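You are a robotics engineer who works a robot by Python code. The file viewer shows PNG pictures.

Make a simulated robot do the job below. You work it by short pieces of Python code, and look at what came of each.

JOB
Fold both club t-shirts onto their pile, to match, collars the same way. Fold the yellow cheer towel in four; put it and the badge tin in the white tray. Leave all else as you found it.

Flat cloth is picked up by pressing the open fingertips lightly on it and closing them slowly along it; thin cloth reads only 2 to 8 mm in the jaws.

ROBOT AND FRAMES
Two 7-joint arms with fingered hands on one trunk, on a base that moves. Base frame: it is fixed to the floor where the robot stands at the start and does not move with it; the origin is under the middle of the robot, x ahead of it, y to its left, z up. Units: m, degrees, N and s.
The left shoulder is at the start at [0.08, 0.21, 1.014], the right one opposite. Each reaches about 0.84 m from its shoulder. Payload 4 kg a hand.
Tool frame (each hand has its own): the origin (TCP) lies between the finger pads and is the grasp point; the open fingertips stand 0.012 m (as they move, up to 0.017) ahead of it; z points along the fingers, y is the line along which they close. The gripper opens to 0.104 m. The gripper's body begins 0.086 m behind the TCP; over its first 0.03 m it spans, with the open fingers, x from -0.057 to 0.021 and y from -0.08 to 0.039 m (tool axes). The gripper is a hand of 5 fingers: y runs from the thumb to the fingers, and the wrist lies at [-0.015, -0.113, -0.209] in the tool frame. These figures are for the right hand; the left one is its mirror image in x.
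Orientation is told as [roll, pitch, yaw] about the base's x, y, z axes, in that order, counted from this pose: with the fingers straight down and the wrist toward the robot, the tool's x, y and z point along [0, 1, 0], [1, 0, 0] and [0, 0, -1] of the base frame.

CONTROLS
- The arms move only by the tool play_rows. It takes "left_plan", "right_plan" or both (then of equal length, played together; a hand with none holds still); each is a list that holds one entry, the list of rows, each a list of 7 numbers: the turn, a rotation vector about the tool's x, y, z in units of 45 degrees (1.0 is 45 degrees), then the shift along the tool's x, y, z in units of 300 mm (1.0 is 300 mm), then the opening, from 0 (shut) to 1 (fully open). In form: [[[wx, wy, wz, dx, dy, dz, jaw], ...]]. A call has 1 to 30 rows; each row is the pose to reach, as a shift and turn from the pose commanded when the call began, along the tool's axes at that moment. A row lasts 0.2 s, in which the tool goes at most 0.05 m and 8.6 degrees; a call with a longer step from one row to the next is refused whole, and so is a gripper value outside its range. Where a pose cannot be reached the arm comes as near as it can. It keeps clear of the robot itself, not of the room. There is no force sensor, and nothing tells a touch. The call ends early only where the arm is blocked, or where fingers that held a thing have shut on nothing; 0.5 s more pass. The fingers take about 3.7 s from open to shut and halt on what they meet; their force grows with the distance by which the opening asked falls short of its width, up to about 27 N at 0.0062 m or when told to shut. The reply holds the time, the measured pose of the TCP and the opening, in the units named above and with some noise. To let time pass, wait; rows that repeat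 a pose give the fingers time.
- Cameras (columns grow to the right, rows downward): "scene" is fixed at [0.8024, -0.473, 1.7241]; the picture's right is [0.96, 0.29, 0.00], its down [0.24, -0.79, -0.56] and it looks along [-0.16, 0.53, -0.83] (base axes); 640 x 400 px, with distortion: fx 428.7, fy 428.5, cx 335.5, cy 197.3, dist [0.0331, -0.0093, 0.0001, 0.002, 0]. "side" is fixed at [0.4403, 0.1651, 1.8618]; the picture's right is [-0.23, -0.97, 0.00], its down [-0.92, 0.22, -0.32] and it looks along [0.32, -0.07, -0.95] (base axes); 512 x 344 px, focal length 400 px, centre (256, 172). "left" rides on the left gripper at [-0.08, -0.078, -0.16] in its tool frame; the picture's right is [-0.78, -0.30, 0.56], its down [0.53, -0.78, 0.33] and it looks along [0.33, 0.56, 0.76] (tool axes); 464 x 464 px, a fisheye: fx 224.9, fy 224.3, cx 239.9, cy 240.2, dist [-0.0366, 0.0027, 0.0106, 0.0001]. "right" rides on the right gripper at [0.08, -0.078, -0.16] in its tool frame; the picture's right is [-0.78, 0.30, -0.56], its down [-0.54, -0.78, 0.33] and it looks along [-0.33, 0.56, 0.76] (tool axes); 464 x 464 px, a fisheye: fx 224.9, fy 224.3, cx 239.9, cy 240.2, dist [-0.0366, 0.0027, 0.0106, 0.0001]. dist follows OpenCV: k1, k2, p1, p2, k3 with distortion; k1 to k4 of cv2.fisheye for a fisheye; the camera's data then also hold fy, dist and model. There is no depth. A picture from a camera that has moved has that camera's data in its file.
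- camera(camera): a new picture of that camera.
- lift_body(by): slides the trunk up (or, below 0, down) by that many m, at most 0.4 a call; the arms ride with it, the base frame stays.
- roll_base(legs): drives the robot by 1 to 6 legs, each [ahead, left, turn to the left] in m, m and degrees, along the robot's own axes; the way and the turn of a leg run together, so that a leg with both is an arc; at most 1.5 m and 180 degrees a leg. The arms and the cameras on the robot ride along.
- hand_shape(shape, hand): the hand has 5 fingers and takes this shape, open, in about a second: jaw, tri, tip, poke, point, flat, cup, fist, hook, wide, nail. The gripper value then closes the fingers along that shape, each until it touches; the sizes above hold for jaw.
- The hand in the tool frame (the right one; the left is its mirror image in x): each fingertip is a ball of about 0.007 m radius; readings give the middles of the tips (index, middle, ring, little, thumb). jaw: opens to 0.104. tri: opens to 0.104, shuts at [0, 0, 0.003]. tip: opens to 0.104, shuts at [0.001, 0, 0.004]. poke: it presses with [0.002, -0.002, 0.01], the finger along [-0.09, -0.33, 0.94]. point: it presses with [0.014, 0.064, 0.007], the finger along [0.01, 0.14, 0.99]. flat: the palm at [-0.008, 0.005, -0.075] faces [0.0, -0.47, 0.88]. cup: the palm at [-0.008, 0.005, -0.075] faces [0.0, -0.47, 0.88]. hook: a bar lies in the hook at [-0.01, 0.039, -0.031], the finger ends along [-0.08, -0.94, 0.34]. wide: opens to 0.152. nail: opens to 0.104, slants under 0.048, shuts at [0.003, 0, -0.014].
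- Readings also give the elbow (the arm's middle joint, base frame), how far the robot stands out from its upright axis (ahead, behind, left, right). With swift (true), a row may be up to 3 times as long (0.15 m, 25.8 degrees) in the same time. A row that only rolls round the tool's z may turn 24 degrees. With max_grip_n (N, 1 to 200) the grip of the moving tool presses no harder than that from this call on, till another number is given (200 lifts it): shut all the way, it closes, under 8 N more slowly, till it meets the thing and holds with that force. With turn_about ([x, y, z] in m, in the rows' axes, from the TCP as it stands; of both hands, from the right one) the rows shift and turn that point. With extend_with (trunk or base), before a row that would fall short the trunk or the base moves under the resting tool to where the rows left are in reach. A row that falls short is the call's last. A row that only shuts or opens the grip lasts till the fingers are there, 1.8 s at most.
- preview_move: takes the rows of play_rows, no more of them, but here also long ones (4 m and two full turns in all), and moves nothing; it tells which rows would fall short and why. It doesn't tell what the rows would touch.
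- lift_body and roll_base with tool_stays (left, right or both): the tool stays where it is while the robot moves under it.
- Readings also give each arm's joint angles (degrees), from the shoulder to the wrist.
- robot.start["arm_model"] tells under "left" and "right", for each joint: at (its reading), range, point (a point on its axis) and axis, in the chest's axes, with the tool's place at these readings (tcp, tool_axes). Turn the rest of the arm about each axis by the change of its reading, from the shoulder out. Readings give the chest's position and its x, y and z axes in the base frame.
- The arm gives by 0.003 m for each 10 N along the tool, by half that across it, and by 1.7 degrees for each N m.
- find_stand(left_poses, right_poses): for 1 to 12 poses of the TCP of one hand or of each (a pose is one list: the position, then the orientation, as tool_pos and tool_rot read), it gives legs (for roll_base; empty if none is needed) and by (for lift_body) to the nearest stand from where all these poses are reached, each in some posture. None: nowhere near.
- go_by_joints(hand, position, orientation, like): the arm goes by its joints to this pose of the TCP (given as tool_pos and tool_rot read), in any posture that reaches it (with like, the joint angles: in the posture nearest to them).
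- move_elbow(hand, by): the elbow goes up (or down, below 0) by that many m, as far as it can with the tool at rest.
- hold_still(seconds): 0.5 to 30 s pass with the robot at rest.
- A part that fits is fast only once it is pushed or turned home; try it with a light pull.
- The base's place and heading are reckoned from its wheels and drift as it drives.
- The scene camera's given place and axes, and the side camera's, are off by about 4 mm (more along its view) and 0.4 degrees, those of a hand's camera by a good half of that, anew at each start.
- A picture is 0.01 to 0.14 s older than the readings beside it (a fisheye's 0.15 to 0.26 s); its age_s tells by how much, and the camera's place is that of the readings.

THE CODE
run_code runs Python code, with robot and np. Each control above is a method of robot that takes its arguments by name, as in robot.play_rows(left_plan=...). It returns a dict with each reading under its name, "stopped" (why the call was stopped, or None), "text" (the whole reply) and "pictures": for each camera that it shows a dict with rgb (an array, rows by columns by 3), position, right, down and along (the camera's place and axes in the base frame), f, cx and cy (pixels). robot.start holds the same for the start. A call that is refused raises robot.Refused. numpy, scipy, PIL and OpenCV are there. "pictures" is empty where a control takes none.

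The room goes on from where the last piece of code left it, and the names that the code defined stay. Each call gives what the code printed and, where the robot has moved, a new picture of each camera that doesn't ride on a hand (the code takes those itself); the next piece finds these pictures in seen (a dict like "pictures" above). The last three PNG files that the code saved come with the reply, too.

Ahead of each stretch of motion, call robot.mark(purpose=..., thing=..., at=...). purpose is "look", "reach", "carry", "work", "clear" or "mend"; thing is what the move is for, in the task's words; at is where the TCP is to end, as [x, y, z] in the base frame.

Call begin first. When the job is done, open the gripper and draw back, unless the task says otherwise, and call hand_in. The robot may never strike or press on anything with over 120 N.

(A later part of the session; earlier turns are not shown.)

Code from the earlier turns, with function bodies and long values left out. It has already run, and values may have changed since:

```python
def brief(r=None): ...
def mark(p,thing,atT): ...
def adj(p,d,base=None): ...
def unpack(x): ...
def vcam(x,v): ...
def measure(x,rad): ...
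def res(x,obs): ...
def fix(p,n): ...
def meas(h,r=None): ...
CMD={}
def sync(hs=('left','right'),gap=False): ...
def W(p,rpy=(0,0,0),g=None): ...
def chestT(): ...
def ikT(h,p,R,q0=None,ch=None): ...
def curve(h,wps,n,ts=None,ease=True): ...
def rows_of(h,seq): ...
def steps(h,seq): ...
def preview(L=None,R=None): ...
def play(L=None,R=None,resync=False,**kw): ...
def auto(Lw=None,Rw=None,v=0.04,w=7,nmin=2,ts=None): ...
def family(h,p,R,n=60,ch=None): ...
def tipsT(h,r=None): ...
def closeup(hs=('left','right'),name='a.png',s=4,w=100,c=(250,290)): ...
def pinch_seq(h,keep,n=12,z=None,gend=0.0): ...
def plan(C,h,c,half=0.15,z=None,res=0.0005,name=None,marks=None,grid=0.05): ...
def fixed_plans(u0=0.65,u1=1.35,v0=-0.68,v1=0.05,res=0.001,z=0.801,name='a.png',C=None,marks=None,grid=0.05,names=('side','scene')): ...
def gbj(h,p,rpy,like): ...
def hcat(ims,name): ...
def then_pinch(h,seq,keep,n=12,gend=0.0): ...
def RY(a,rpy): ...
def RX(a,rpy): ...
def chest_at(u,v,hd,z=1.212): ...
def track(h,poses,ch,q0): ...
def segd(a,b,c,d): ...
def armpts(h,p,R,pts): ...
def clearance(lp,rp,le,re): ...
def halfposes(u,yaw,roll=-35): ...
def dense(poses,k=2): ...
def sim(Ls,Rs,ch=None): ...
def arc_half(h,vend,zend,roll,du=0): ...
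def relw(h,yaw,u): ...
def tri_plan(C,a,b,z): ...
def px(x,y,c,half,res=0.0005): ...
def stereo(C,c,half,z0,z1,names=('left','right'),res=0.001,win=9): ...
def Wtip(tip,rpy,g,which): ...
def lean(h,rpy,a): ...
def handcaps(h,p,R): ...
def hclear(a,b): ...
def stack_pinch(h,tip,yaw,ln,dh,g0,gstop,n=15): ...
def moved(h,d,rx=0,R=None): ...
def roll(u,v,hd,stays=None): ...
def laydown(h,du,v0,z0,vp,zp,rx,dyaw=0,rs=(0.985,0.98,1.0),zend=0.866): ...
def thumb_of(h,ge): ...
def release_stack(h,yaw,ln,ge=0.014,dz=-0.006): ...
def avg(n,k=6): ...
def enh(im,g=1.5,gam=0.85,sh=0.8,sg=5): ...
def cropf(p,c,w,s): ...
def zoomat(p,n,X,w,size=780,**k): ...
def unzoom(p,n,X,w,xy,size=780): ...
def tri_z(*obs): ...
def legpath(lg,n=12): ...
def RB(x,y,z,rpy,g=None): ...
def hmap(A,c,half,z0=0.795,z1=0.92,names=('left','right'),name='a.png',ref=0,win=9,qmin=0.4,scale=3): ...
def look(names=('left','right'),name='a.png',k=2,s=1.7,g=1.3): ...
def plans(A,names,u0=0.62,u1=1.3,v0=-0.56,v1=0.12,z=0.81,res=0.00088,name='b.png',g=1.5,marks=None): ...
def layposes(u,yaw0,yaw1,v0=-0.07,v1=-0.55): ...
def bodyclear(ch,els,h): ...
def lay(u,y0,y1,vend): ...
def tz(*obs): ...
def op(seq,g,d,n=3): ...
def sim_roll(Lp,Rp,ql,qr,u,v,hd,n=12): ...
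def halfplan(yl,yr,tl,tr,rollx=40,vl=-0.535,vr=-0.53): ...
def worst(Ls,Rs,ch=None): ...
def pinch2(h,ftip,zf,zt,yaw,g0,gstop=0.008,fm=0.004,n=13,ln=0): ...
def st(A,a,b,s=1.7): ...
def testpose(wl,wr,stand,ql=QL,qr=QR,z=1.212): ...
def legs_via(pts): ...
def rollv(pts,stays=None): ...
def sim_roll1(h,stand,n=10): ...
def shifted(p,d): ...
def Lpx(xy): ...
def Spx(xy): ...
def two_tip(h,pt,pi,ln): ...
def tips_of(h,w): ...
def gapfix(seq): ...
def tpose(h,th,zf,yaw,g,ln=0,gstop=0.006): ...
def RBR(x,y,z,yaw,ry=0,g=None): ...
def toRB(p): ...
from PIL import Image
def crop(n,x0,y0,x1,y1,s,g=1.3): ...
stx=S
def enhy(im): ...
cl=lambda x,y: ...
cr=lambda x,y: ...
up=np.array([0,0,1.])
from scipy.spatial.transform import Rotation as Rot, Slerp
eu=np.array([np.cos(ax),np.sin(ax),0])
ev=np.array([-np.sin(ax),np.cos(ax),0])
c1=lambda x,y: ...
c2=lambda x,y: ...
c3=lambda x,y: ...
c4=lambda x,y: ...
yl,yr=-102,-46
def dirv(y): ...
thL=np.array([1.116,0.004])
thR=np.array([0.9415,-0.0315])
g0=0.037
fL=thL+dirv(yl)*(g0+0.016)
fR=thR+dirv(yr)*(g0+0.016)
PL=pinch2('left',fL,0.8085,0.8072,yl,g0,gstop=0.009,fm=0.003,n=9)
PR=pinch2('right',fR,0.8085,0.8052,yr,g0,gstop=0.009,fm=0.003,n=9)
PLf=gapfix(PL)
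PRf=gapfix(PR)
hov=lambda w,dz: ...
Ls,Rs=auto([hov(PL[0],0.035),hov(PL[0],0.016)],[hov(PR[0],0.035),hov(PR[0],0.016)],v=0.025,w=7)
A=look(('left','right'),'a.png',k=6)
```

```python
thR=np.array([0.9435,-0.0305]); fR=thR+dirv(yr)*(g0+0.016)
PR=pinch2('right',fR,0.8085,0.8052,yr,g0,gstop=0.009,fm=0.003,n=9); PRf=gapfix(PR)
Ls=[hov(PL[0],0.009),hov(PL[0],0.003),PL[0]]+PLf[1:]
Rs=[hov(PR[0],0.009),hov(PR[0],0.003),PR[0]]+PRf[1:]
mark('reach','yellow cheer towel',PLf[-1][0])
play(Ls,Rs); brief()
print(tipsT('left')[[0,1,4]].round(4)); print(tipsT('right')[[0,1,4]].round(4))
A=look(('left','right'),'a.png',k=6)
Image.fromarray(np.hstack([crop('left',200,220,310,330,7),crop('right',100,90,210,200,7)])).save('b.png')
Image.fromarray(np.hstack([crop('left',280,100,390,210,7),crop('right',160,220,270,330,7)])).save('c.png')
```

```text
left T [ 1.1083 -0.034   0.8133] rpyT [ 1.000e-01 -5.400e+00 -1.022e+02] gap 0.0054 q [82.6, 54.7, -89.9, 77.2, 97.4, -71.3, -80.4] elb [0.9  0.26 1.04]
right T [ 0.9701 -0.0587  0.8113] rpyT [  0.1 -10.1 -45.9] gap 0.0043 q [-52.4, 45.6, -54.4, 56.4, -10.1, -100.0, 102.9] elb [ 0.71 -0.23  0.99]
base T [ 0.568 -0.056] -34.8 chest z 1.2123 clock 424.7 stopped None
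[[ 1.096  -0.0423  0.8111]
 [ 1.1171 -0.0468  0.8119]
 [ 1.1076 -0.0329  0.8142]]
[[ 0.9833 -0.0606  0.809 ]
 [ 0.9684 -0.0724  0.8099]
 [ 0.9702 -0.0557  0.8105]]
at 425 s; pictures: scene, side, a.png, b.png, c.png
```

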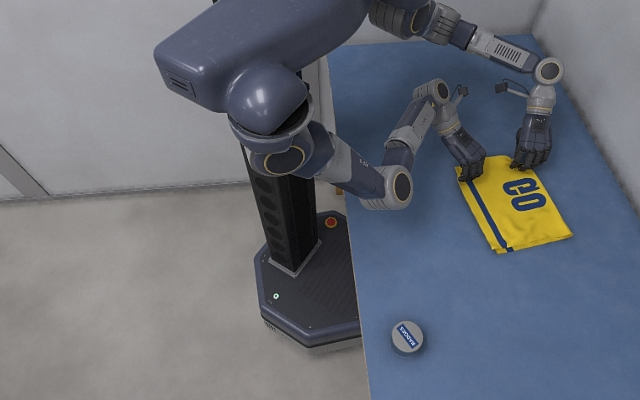

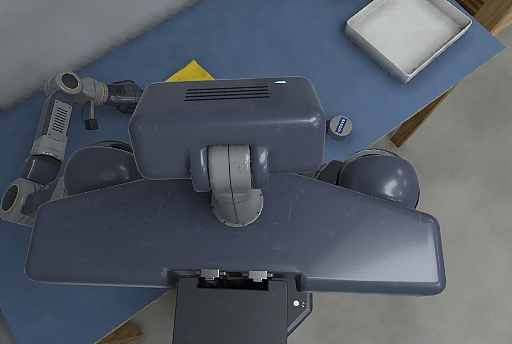

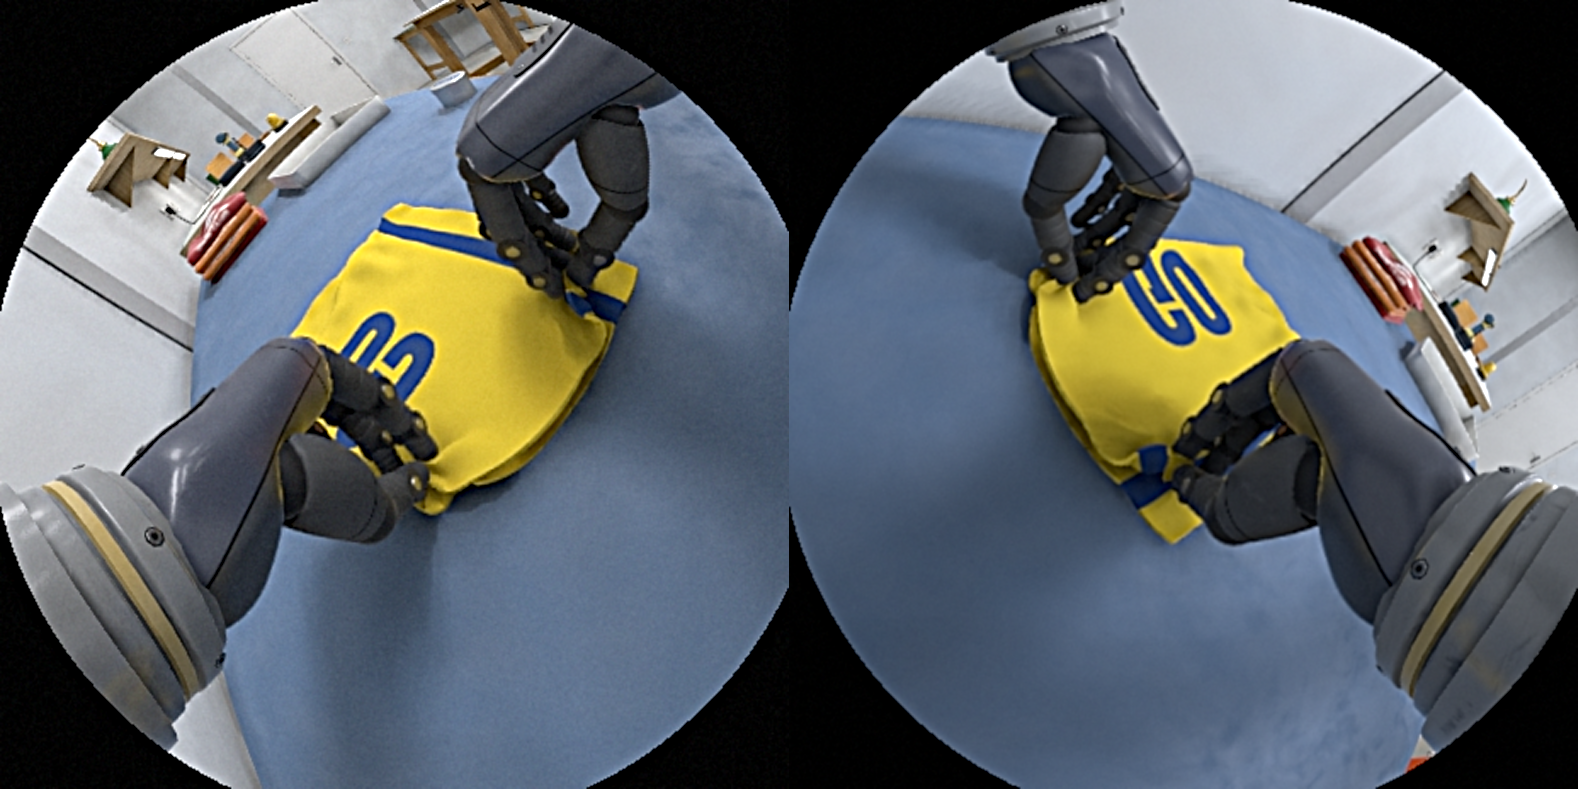

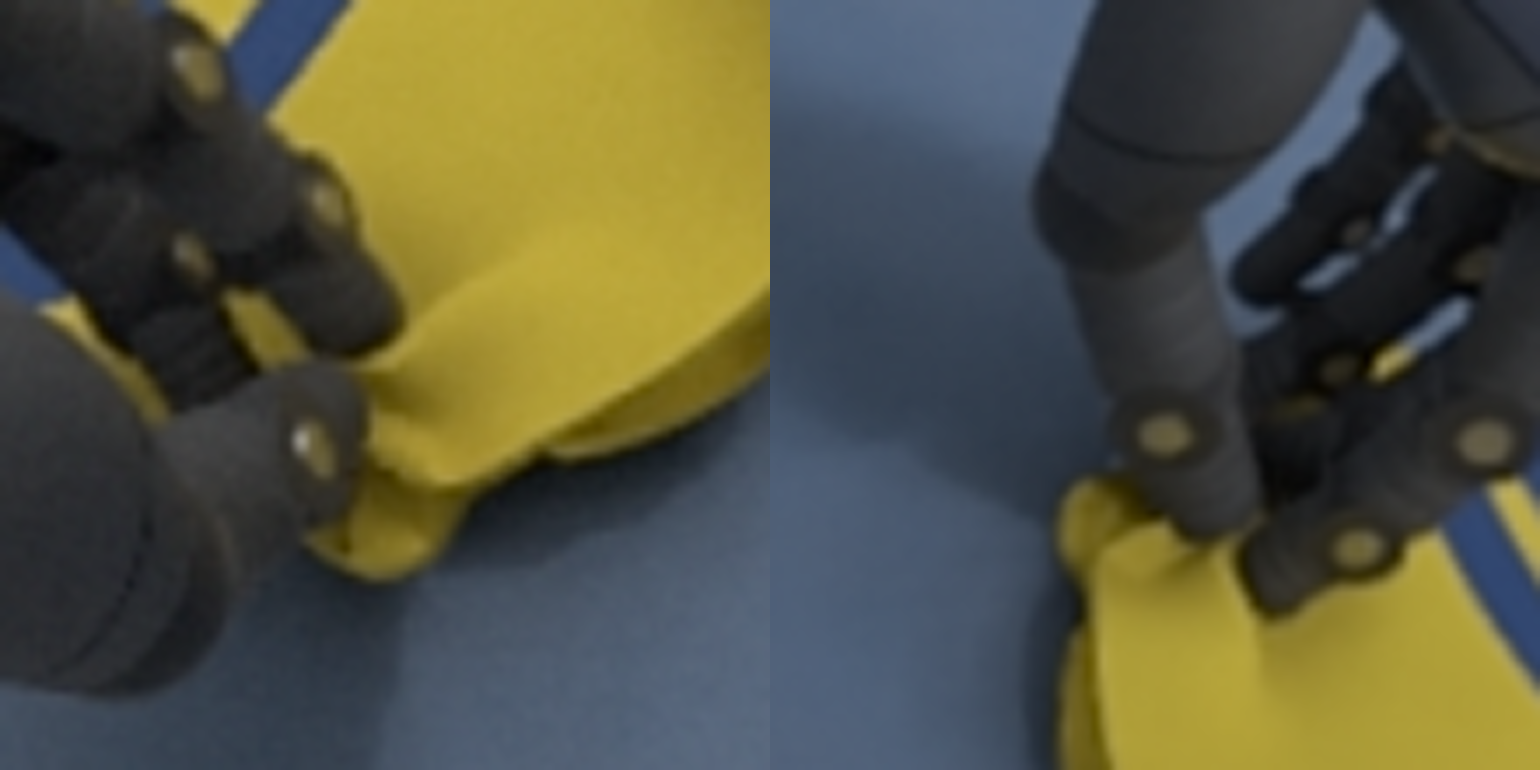

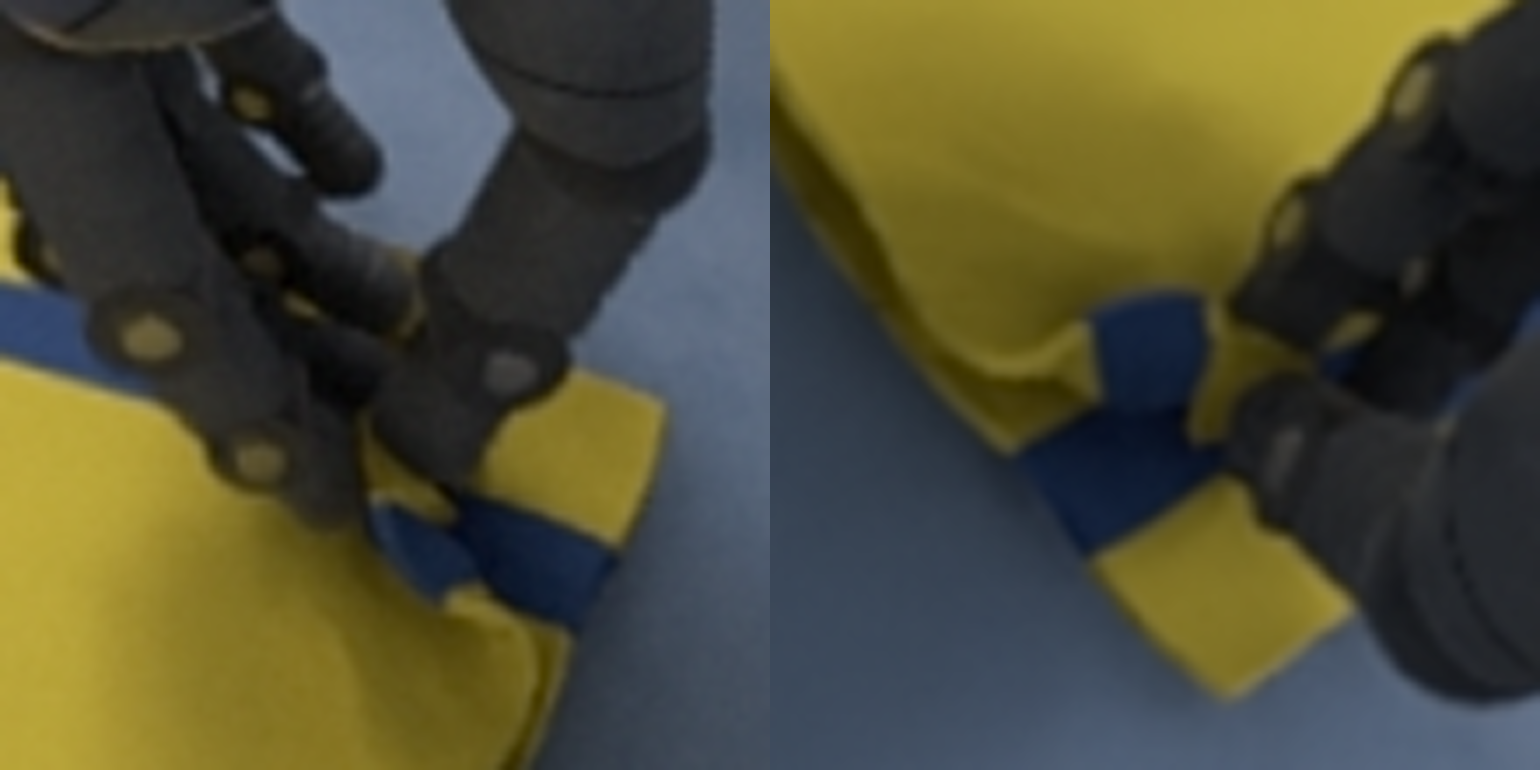

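```python
g1=0.052
thR=np.array([0.9445,-0.0315]); fR=thR+dirv(yr)*(g1+0.016)
PR=pinch2('right',fR,0.8055,0.8008,yr,g1,gstop=0.010,fm=0.003,n=12); PRf=gapfix(PR)
print([round(w[2],4) for w in PRf])
pR,RR,_=CMD['right']; wh=hov(PR[0],0.017)
sl=Slerp([0,1],Rot.from_matrix([RR,wh[1]]))
Rs=[]
gs=[0.013,0.013,0.018,0.023,0.028,0.033,0.038,0.043,0.048,0.052,0.052]
for i,g in enumerate(gs):
    t=max(0,(i-1)/(len(gs)-2))
    p=pR+(wh[0]-pR)*t; p[2]=pR[2]+(wh[0][2]-pR[2])*min(1,t*1.6+0.15*(i>0))
    Rs.append((p,sl(t).as_matrix(),g))
for w in Rs: print(np.round(w[0],4),round(w[2],4),np.round(tips_of('right',w)[[0,1,3]],4).tolist())
print(preview(None,Rs)[:30]); print(np.round(worst([CMD['left']]*len(Rs+PRf),Rs+PRf),3)[:,1])
mark('mend','yellow cheer towel',PR[0][0])
play(None,Rs); brief()
print(tipsT('left')[[0,1,4]].round(4)); print(tipsT('right')[[0,1,4]].round(4), np.round(tips_of('right',Rs[-1])[[0,1,3]],4))
A=look(('left','right'),'a.png',k=6)
plans(A,('left','right'),0.90,1.17,-0.13,0.06,0.807,0.00028,'b.png',1.2,marks=None)
Image.fromarray(np.hstack([crop('left',280,100,390,210,7),crop('right',160,220,270,330,7)])).save('c.png')
```

```text
[0.052, 0.0477, 0.0433, 0.039, 0.0347, 0.0303, 0.026, 0.0217, 0.0173, 0.013, 0.013, 0.0, 0.0, 0.0]
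[ 0.9692 -0.0571  0.8103] 0.013 [[0.9839, -0.0637, 0.8088], [0.9717, -0.0755, 0.8088], [0.9596, -0.0472, 0.8048]]
[ 0.9692 -0.0571  0.8123] 0.013 [[0.9839, -0.0637, 0.8108], [0.9717, -0.0755, 0.8108], [0.9596, -0.0472, 0.8068]]
[ 0.9691 -0.057   0.8147] 0.018 [[0.9855, -0.0653, 0.8135], [0.9733, -0.0771, 0.8135], [0.9577, -0.0453, 0.8089]]
[ 0.9689 -0.0568  0.817 ] 0.023 [[0.9871, -0.067, 0.8161], [0.9748, -0.0788, 0.8161], [0.9559, -0.0433, 0.8111]]
[ 0.9688 -0.0567  0.8194] 0.028 [[0.9886, -0.0686, 0.8186], [0.9764, -0.0804, 0.8186], [0.954, -0.0413, 0.8133]]
[ 0.9687 -0.0565  0.8218] 0.033 [[0.9902, -0.0702, 0.8211], [0.978, -0.082, 0.8211], [0.9521, -0.0394, 0.8156]]
[ 0.9685 -0.0564  0.8236] 0.038 [[0.9918, -0.0718, 0.823], [0.9796, -0.0837, 0.823], [0.9502, -0.0374, 0.8173]]
[ 0.9684 -0.0562  0.8236] 0.043 [[0.9934, -0.0735, 0.823], [0.9811, -0.0853, 0.823], [0.9483, -0.0354, 0.8173]]
[ 0.9682 -0.0561  0.8236] 0.048 [[0.995, -0.0751, 0.823], [0.9827, -0.0869, 0.823], [0.9463, -0.0334, 0.8173]]
[ 0.9681 -0.0559  0.8236] 0.052 [[0.9962, -0.0764, 0.8228], [0.984, -0.0882, 0.8228], [0.9448, -0.0318, 0.8175]]
[ 0.968  -0.0558  0.8236] 0.052 [[0.9961, -0.0762, 0.8225], [0.9838, -0.0881, 0.8225], [0.9446, -0.0316, 0.8178]]
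every row is in reach
right fi
[0.045 0.045 0.044 0.043 0.043 0.042 0.041 0.041 0.04  0.039 0.038 0.038
 0.037 0.036 0.036 0.036 0.036 0.036 0.036 0.037 0.039 0.04  0.041 0.041
 0.041]
left T [ 1.108  -0.0338  0.8133] rpyT [   0.    -5.4 -102.1] gap 0.0046 q [82.6, 54.7, -89.9, 77.3, 97.4, -71.4, -80.3] elb [0.9  0.26 1.04]
right T [ 0.9688 -0.0569  0.824 ] rpyT [ -0.2  -4.8 -45.8] gap 0.05 q [-50.0, 46.9, -53.3, 59.6, -5.3, -101.2, 100.0] elb [ 0.72 -0.24  1.  ]
base T [ 0.568 -0.056] -34.8 chest z 1.2118 clock 427.8 stopped None
[[ 1.096  -0.0409  0.81  ]
 [ 1.1168 -0.0466  0.8119]
 [ 1.1069 -0.0334  0.8141]]
[[ 0.9964 -0.0771  0.8224]
 [ 0.9838 -0.0884  0.8229]
 [ 0.9446 -0.0329  0.8189]] [[ 0.9961 -0.0762  0.8225]
 [ 0.9838 -0.0881  0.8225]
 [ 0.9446 -0.0316  0.8178]]
at 428 s; pictures: scene, side, a.png, b.png, c.png
```

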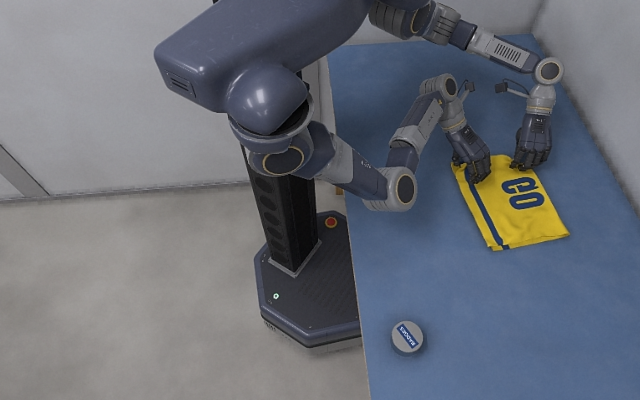

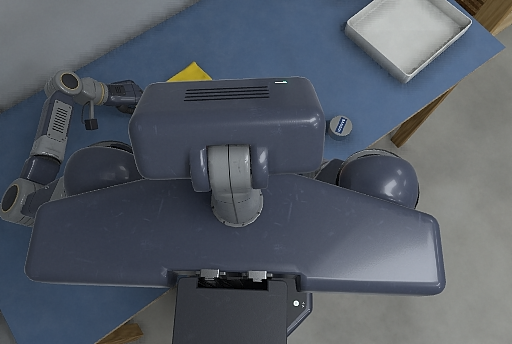

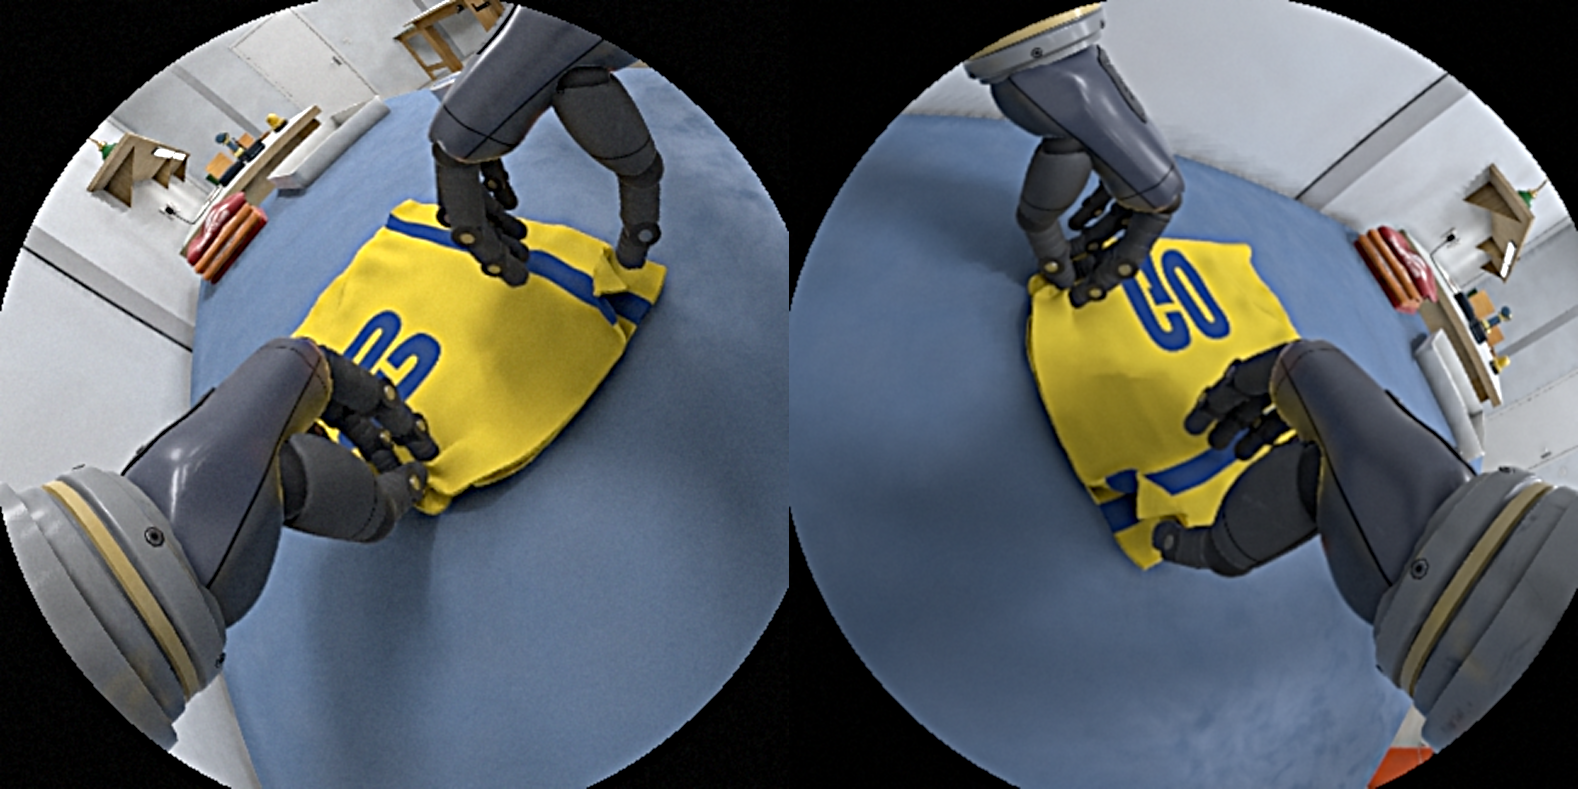

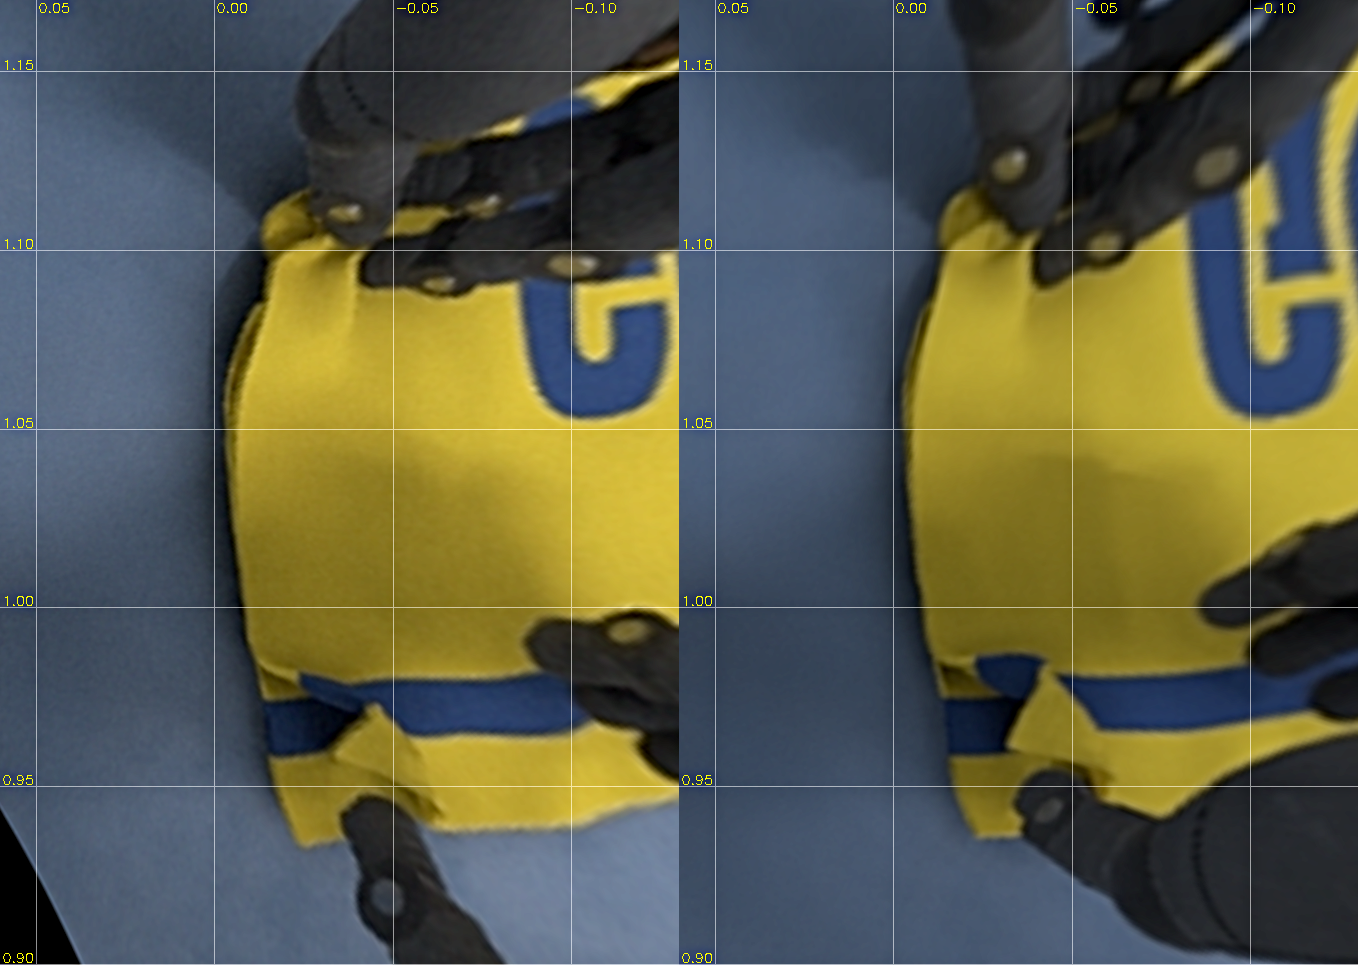

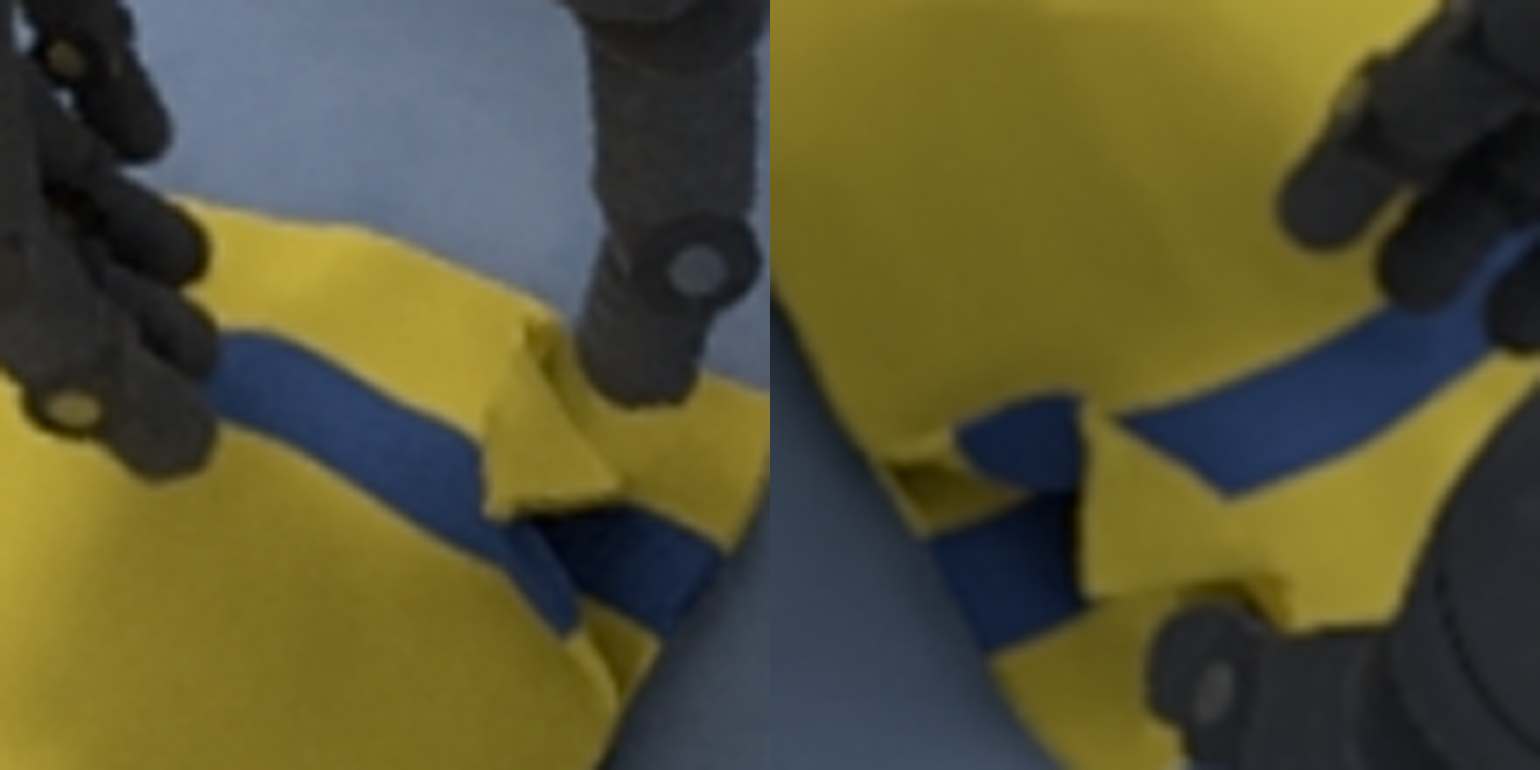

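```python
thR=np.array([0.9415,-0.0285]); fR=thR+dirv(yr)*(g1+0.016)
PR=pinch2('right',fR,0.8056,0.8010,yr,g1,gstop=0.010,fm=0.003,n=12); PRf=gapfix(PR)
Rs=[hov(PR[0],0.011),hov(PR[0],0.005),PR[0]]+PRf[1:]
mark('mend','yellow cheer towel',PRf[-1][0])
play(None,Rs); brief()
print(tipsT('left')[[0,1,4]].round(4)); print(tipsT('right')[[0,1,4]].round(4), Rs[-1][0])
A=look(('left','right'),'a.png',k=6)
Image.fromarray(np.hstack([crop('left',260,100,370,210,7),crop('right',160,220,270,330,7)])).save('c.png')
```

```text
left T [ 1.108  -0.0338  0.8133] rpyT [ 1.000e-01 -5.400e+00 -1.022e+02] gap 0.0046 q [82.6, 54.7, -89.9, 77.2, 97.4, -71.4, -80.3] elb [0.9  0.26 1.04]
right T [ 0.9783 -0.0661  0.8094] rpyT [  0.  -12.3 -45.9] gap 0.0086 q [-51.7, 46.1, -56.2, 54.9, -10.8, -99.1, 103.6] elb [ 0.72 -0.23  1.  ]
base T [ 0.568 -0.056] -34.8 chest z 1.2118 clock 431.6 stopped None
[[ 1.096  -0.0409  0.81  ]
 [ 1.1162 -0.0454  0.8115]
 [ 1.1069 -0.0334  0.8141]]
[[ 0.9906 -0.0728  0.8093]
 [ 0.979  -0.0851  0.8089]
 [ 0.9794 -0.0651  0.8106]] [ 0.97723571 -0.06550542  0.80670612]
at 432 s; pictures: scene, side, a.png, c.png
```

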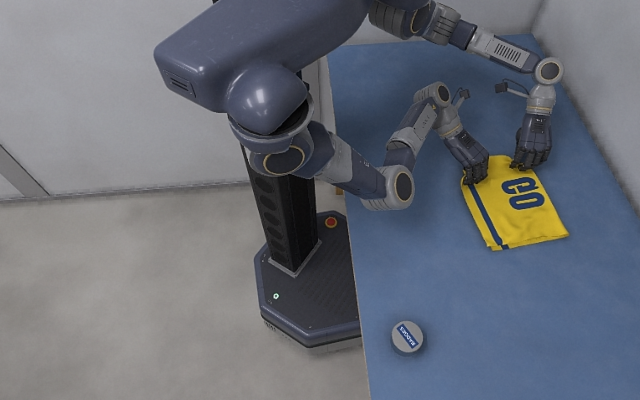

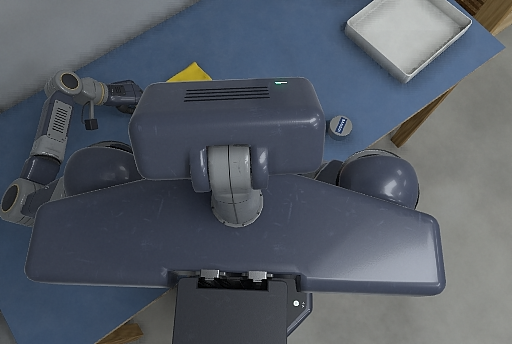

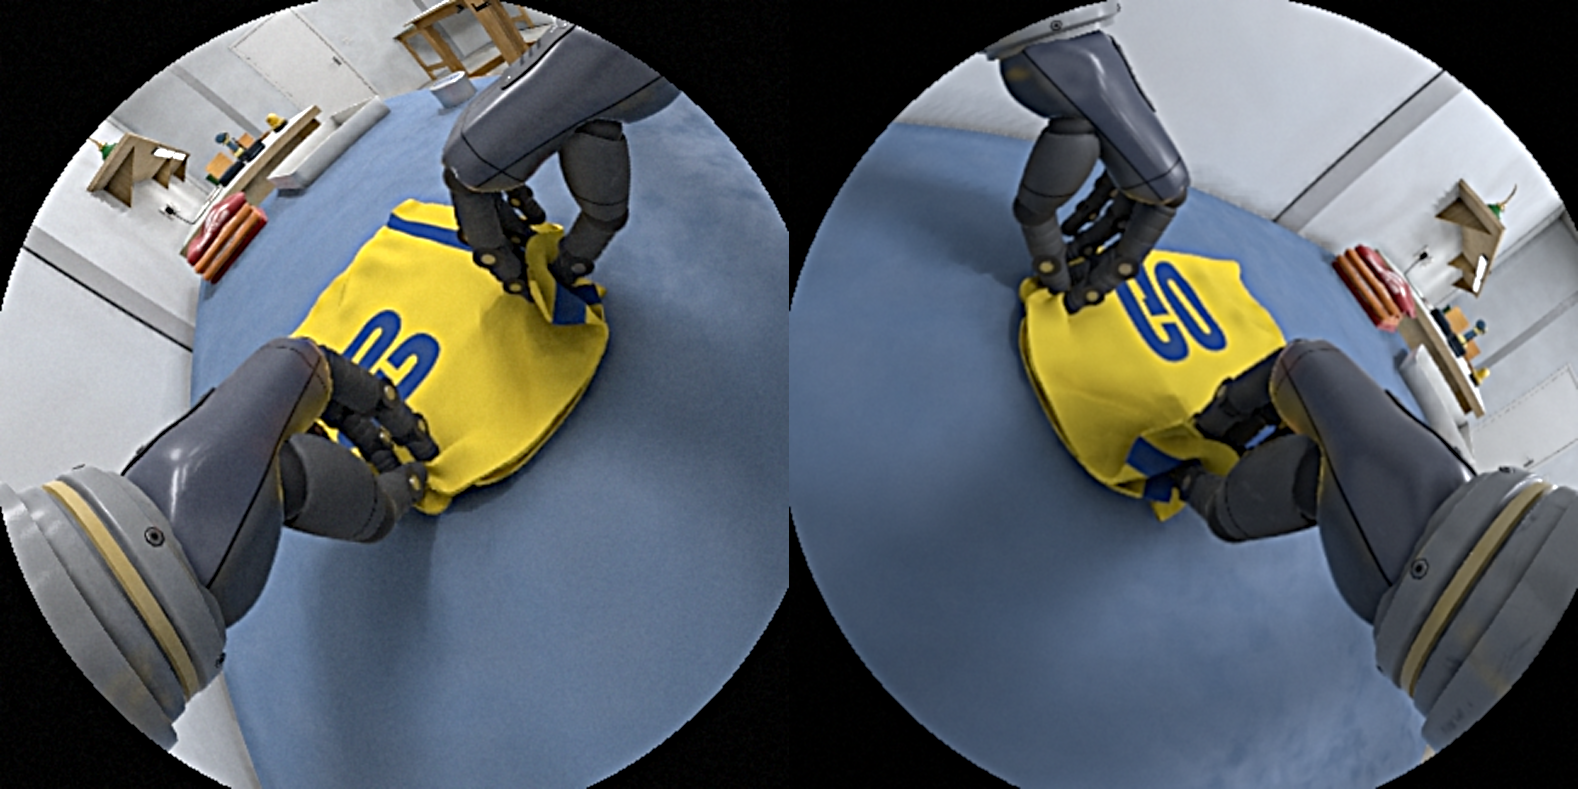

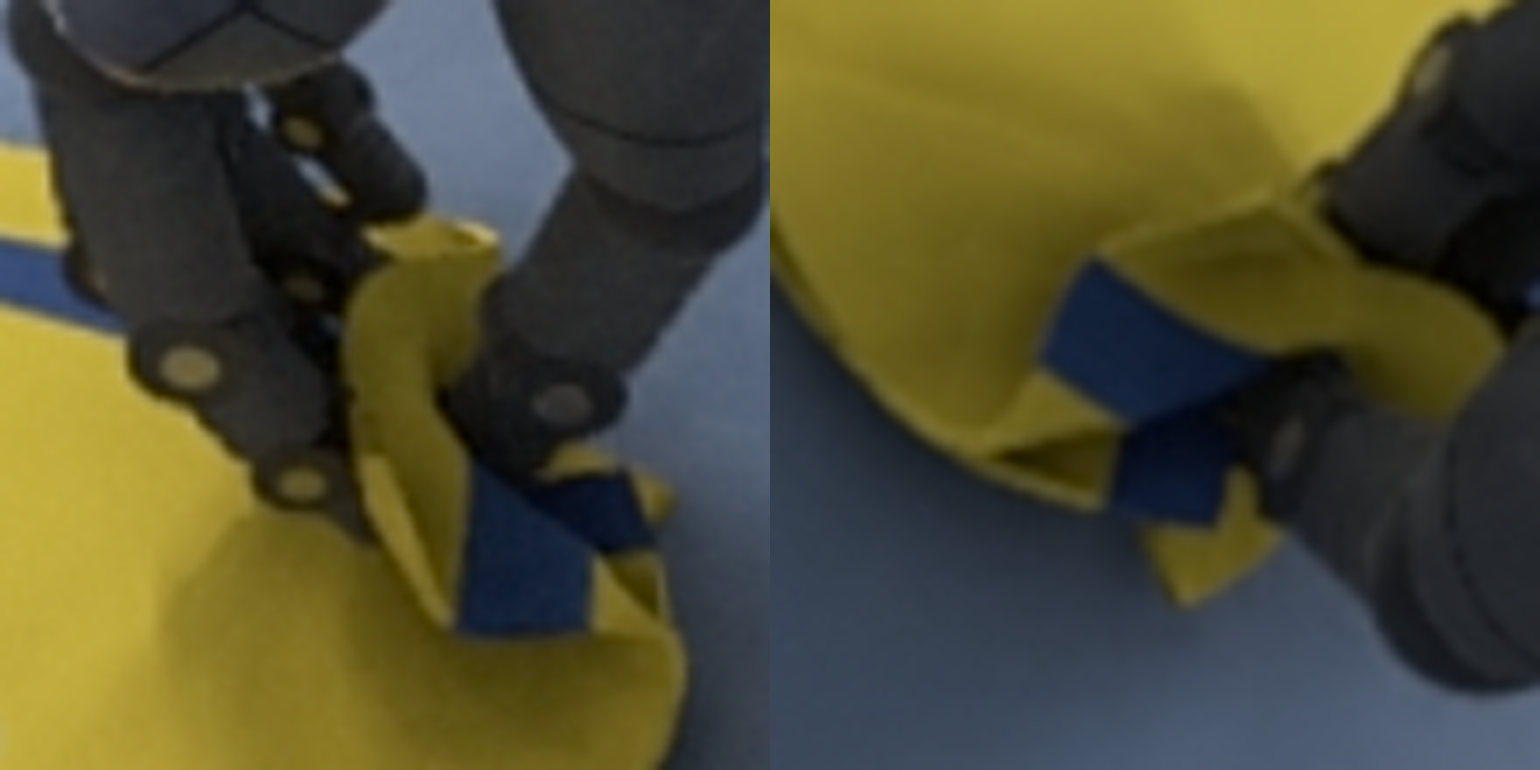

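```python
def rotA(a): return Rot.from_rotvec(eu*np.radians(a)).as_matrix()
PL0,RL0,_=CMD['left']; PR0,RR0,_=CMD['right']
PL0=PL0.copy(); PR0=PR0.copy(); PL0[2]=0.812; PR0[2]=0.811
def fpose(h,db,dz,a,da=0):
    p,R=(PL0,RL0) if h=='left' else (PR0,RR0)
    return (p-ev*db+up*dz+eu*da,rotA(a)@R,0.0)
Ls=[fpose('left',0.0,0.005,0),fpose('left',0.003,0.014,1),fpose('left',0.009,0.026,3),fpose('left',0.017,0.038,6)]
Rs=[fpose('right',0.0,0.005,0),fpose('right',0.003,0.014,1),fpose('right',0.009,0.026,3),fpose('right',0.017,0.038,6)]
print(preview(Ls,Rs)[:30])
mark('work','yellow cheer towel',fpose('left',0.165,0.025,35)[0])
play(Ls,Rs); brief()
A=look(('left','right'),'a.png',k=6)
Image.fromarray(np.hstack([crop('left',250,100,380,230,6),crop('right',140,200,270,330,6)])).save('b.png')
fixed_plans(0.85,1.25,-0.38,0.08,0.0006,0.806,'c.png')
```

```text
every row is in reach
left fin
left T [ 1.1105 -0.05    0.8503] rpyT [  -2.     0.2 -102.1] gap 0.0008 q [77.1, 60.6, -88.1, 81.7, 95.1, -73.4, -67.8] elb [0.93 0.26 1.06]
right T [ 0.9804 -0.0831  0.8498] rpyT [  3.4  -7.9 -46.4] gap 0.0043 q [-44.0, 44.8, -54.4, 68.0, -10.1, -102.4, 98.1] elb [ 0.72 -0.26  0.99]
base T [ 0.568 -0.056] -34.8 chest z 1.2118 clock 433.1 stopped None
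at 434 s; pictures: scene, side, a.png, b.png, c.png
```

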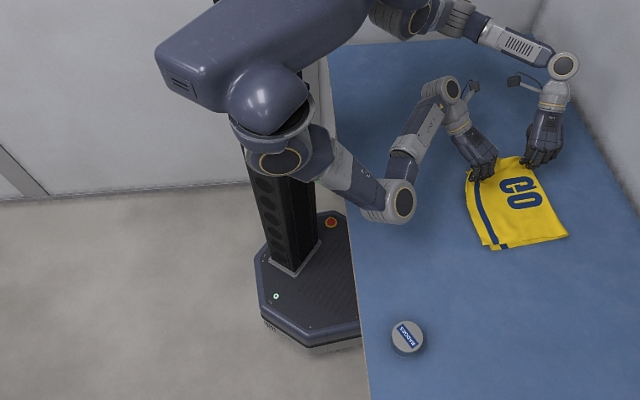

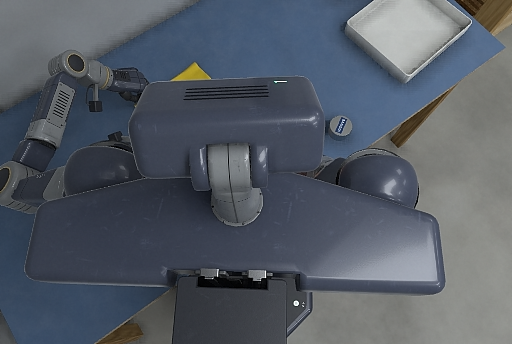

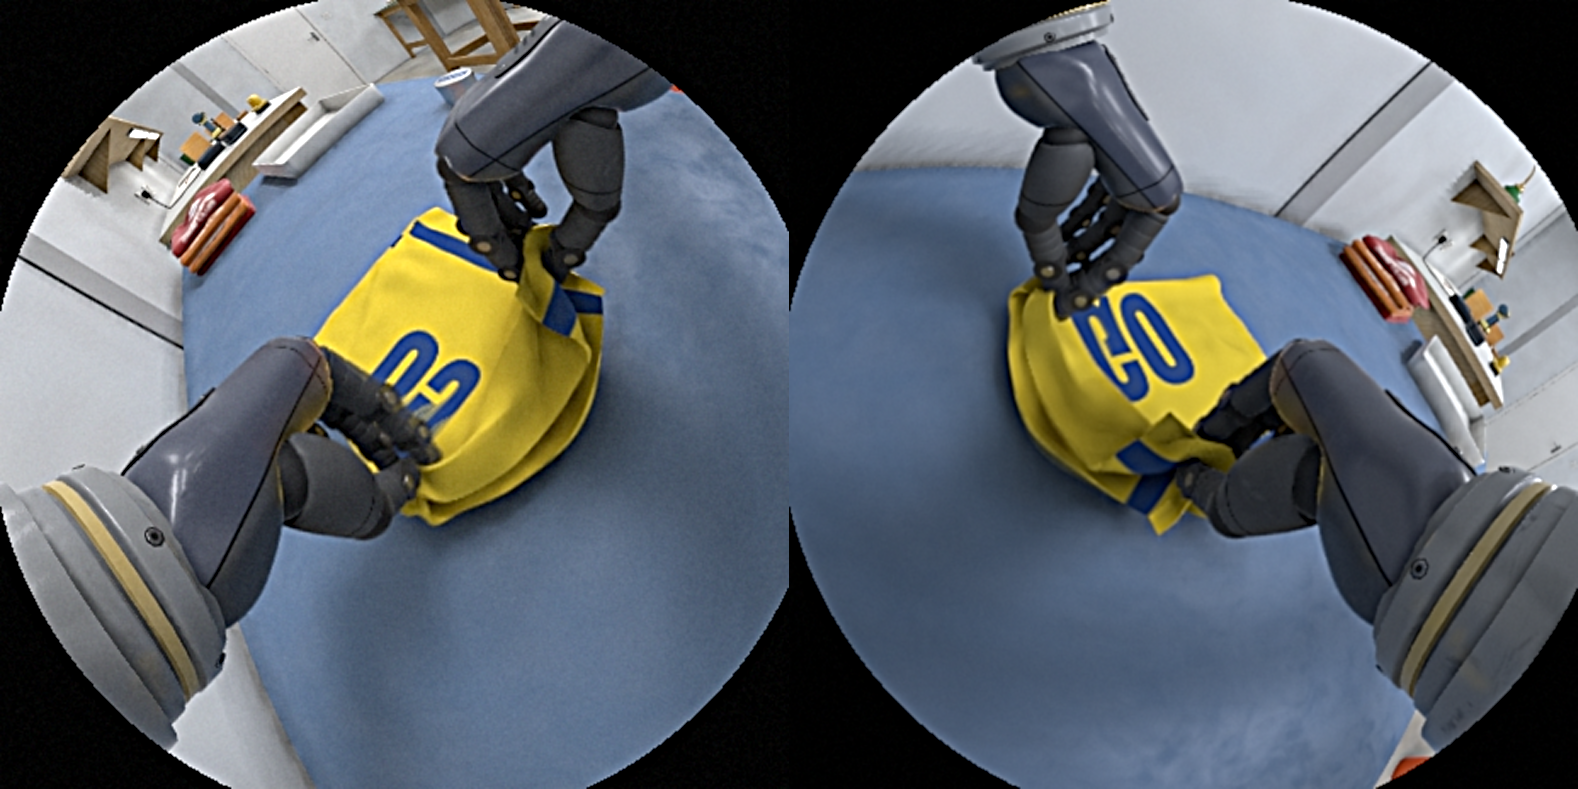

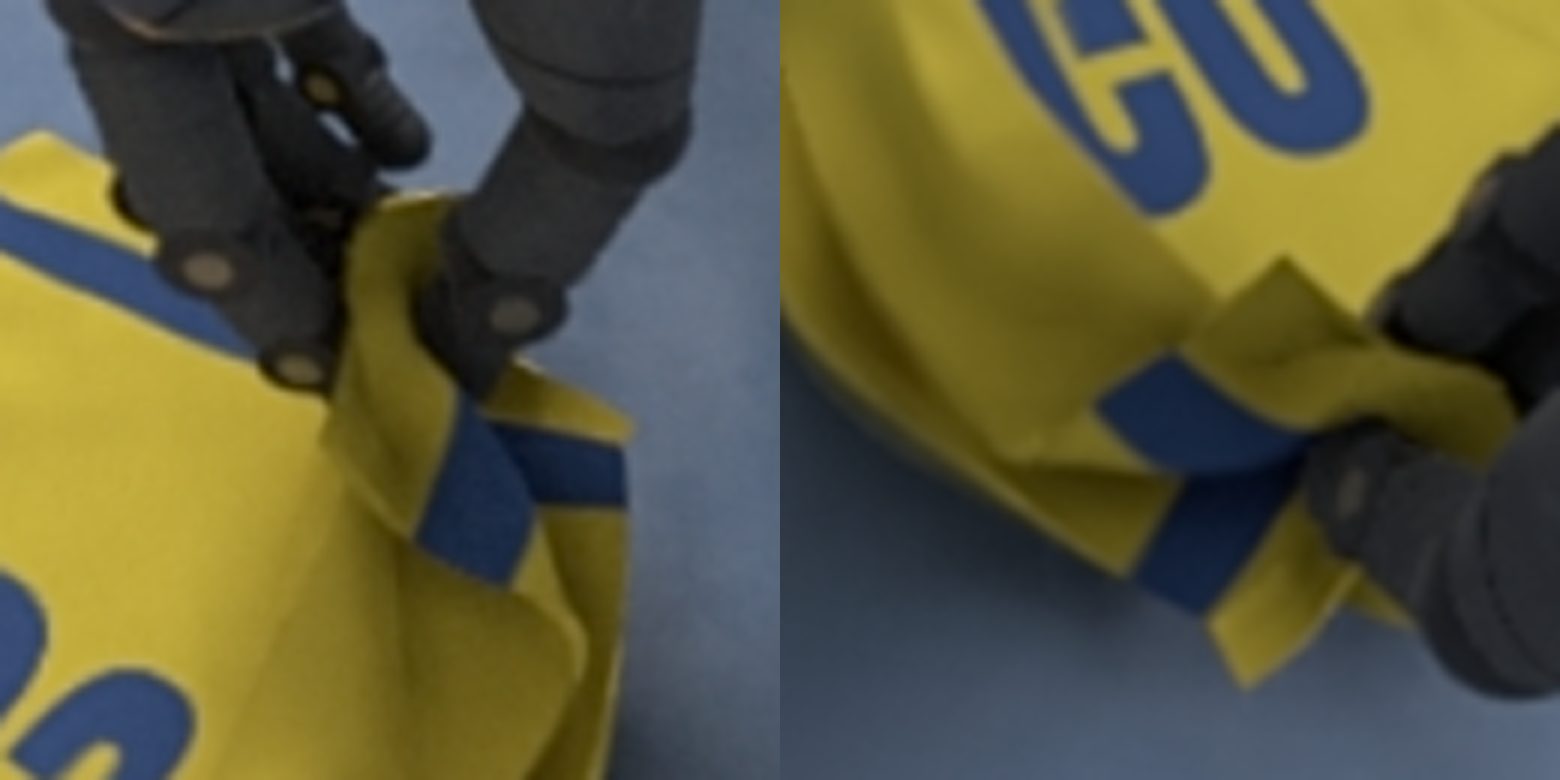

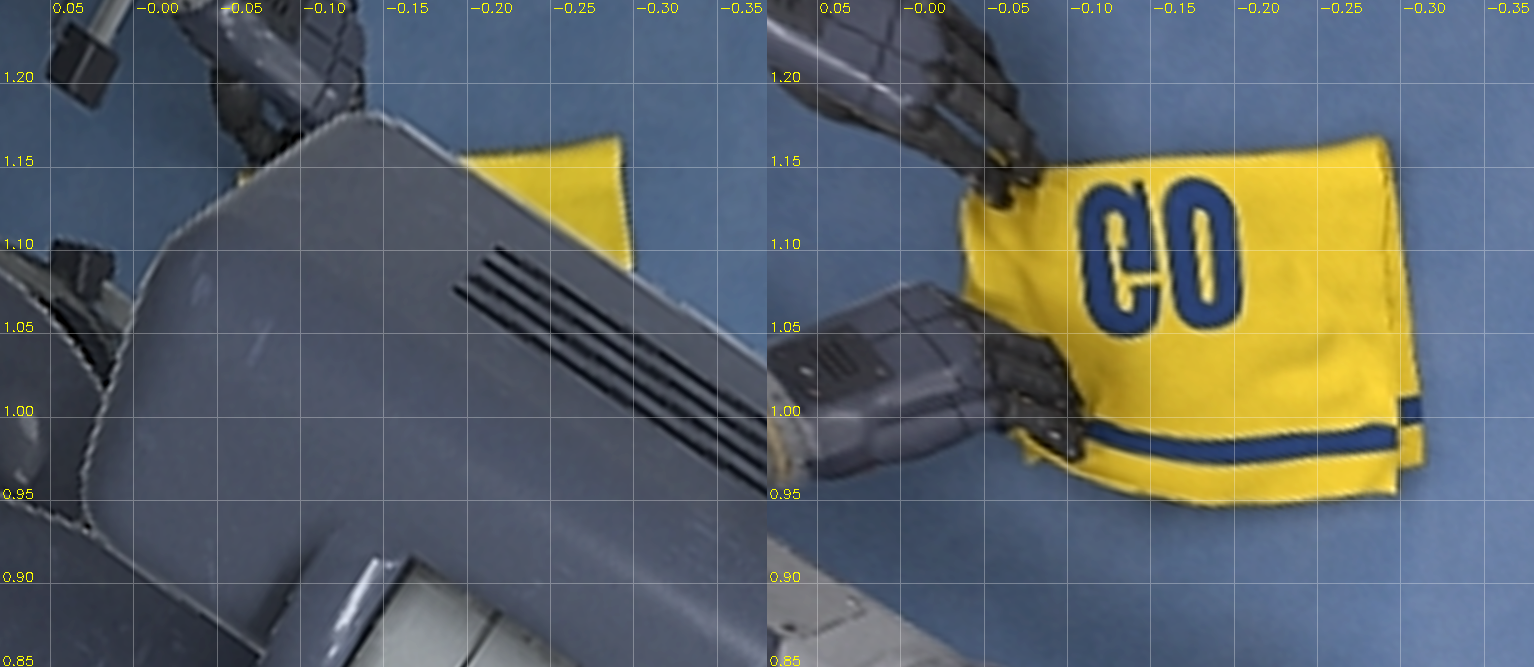

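```python
A=look(('left','right'),'a.png',k=6)
Image.fromarray(np.hstack([crop('left',250,100,380,230,6),crop('right',140,200,270,330,6)])).save('b.png')
Image.fromarray(np.hstack([crop('left',190,210,320,340,6),crop('right',100,110,230,240,6)])).save('c.png')
c1=lambda x,y:(250+x/6,100+y/6); c2=lambda x,y:(140+(x-780)/6,200+y/6)
print('C4',stx(c1(635,418),c2(1245,688)))
print('bot stripe near',stx(c1(628,452),c2(1207,618)))
print('bot stripe far',stx(c1(628,506),c2(1128,580)))
print('C1',stx(c1(322,440),c2(1285,257)))
print(tipsT('left')[[0,1,4]].round(4)); print(tipsT('right')[[0,1,4]].round(4))
```

```text
C4 (array([ 0.962, -0.066,  0.832]), array([0.3, 0.3]))
bot stripe near (array([ 0.973, -0.057,  0.843]), array([0.9, 0.9]))
bot stripe far (array([ 0.982, -0.049,  0.846]), array([0.3, 0.4]))
C1 (array([ 1.012, -0.075,  0.873]), array([0.4, 0.4]))
[[ 1.0998 -0.0523  0.8476]
 [ 1.1202 -0.0627  0.8445]
 [ 1.1124 -0.0524  0.8513]]
[[ 0.9922 -0.0914  0.8472]
 [ 0.9789 -0.0986  0.8476]
 [ 0.9816 -0.0828  0.8501]]
at 434 s; pictures: a.png, b.png, c.png
```

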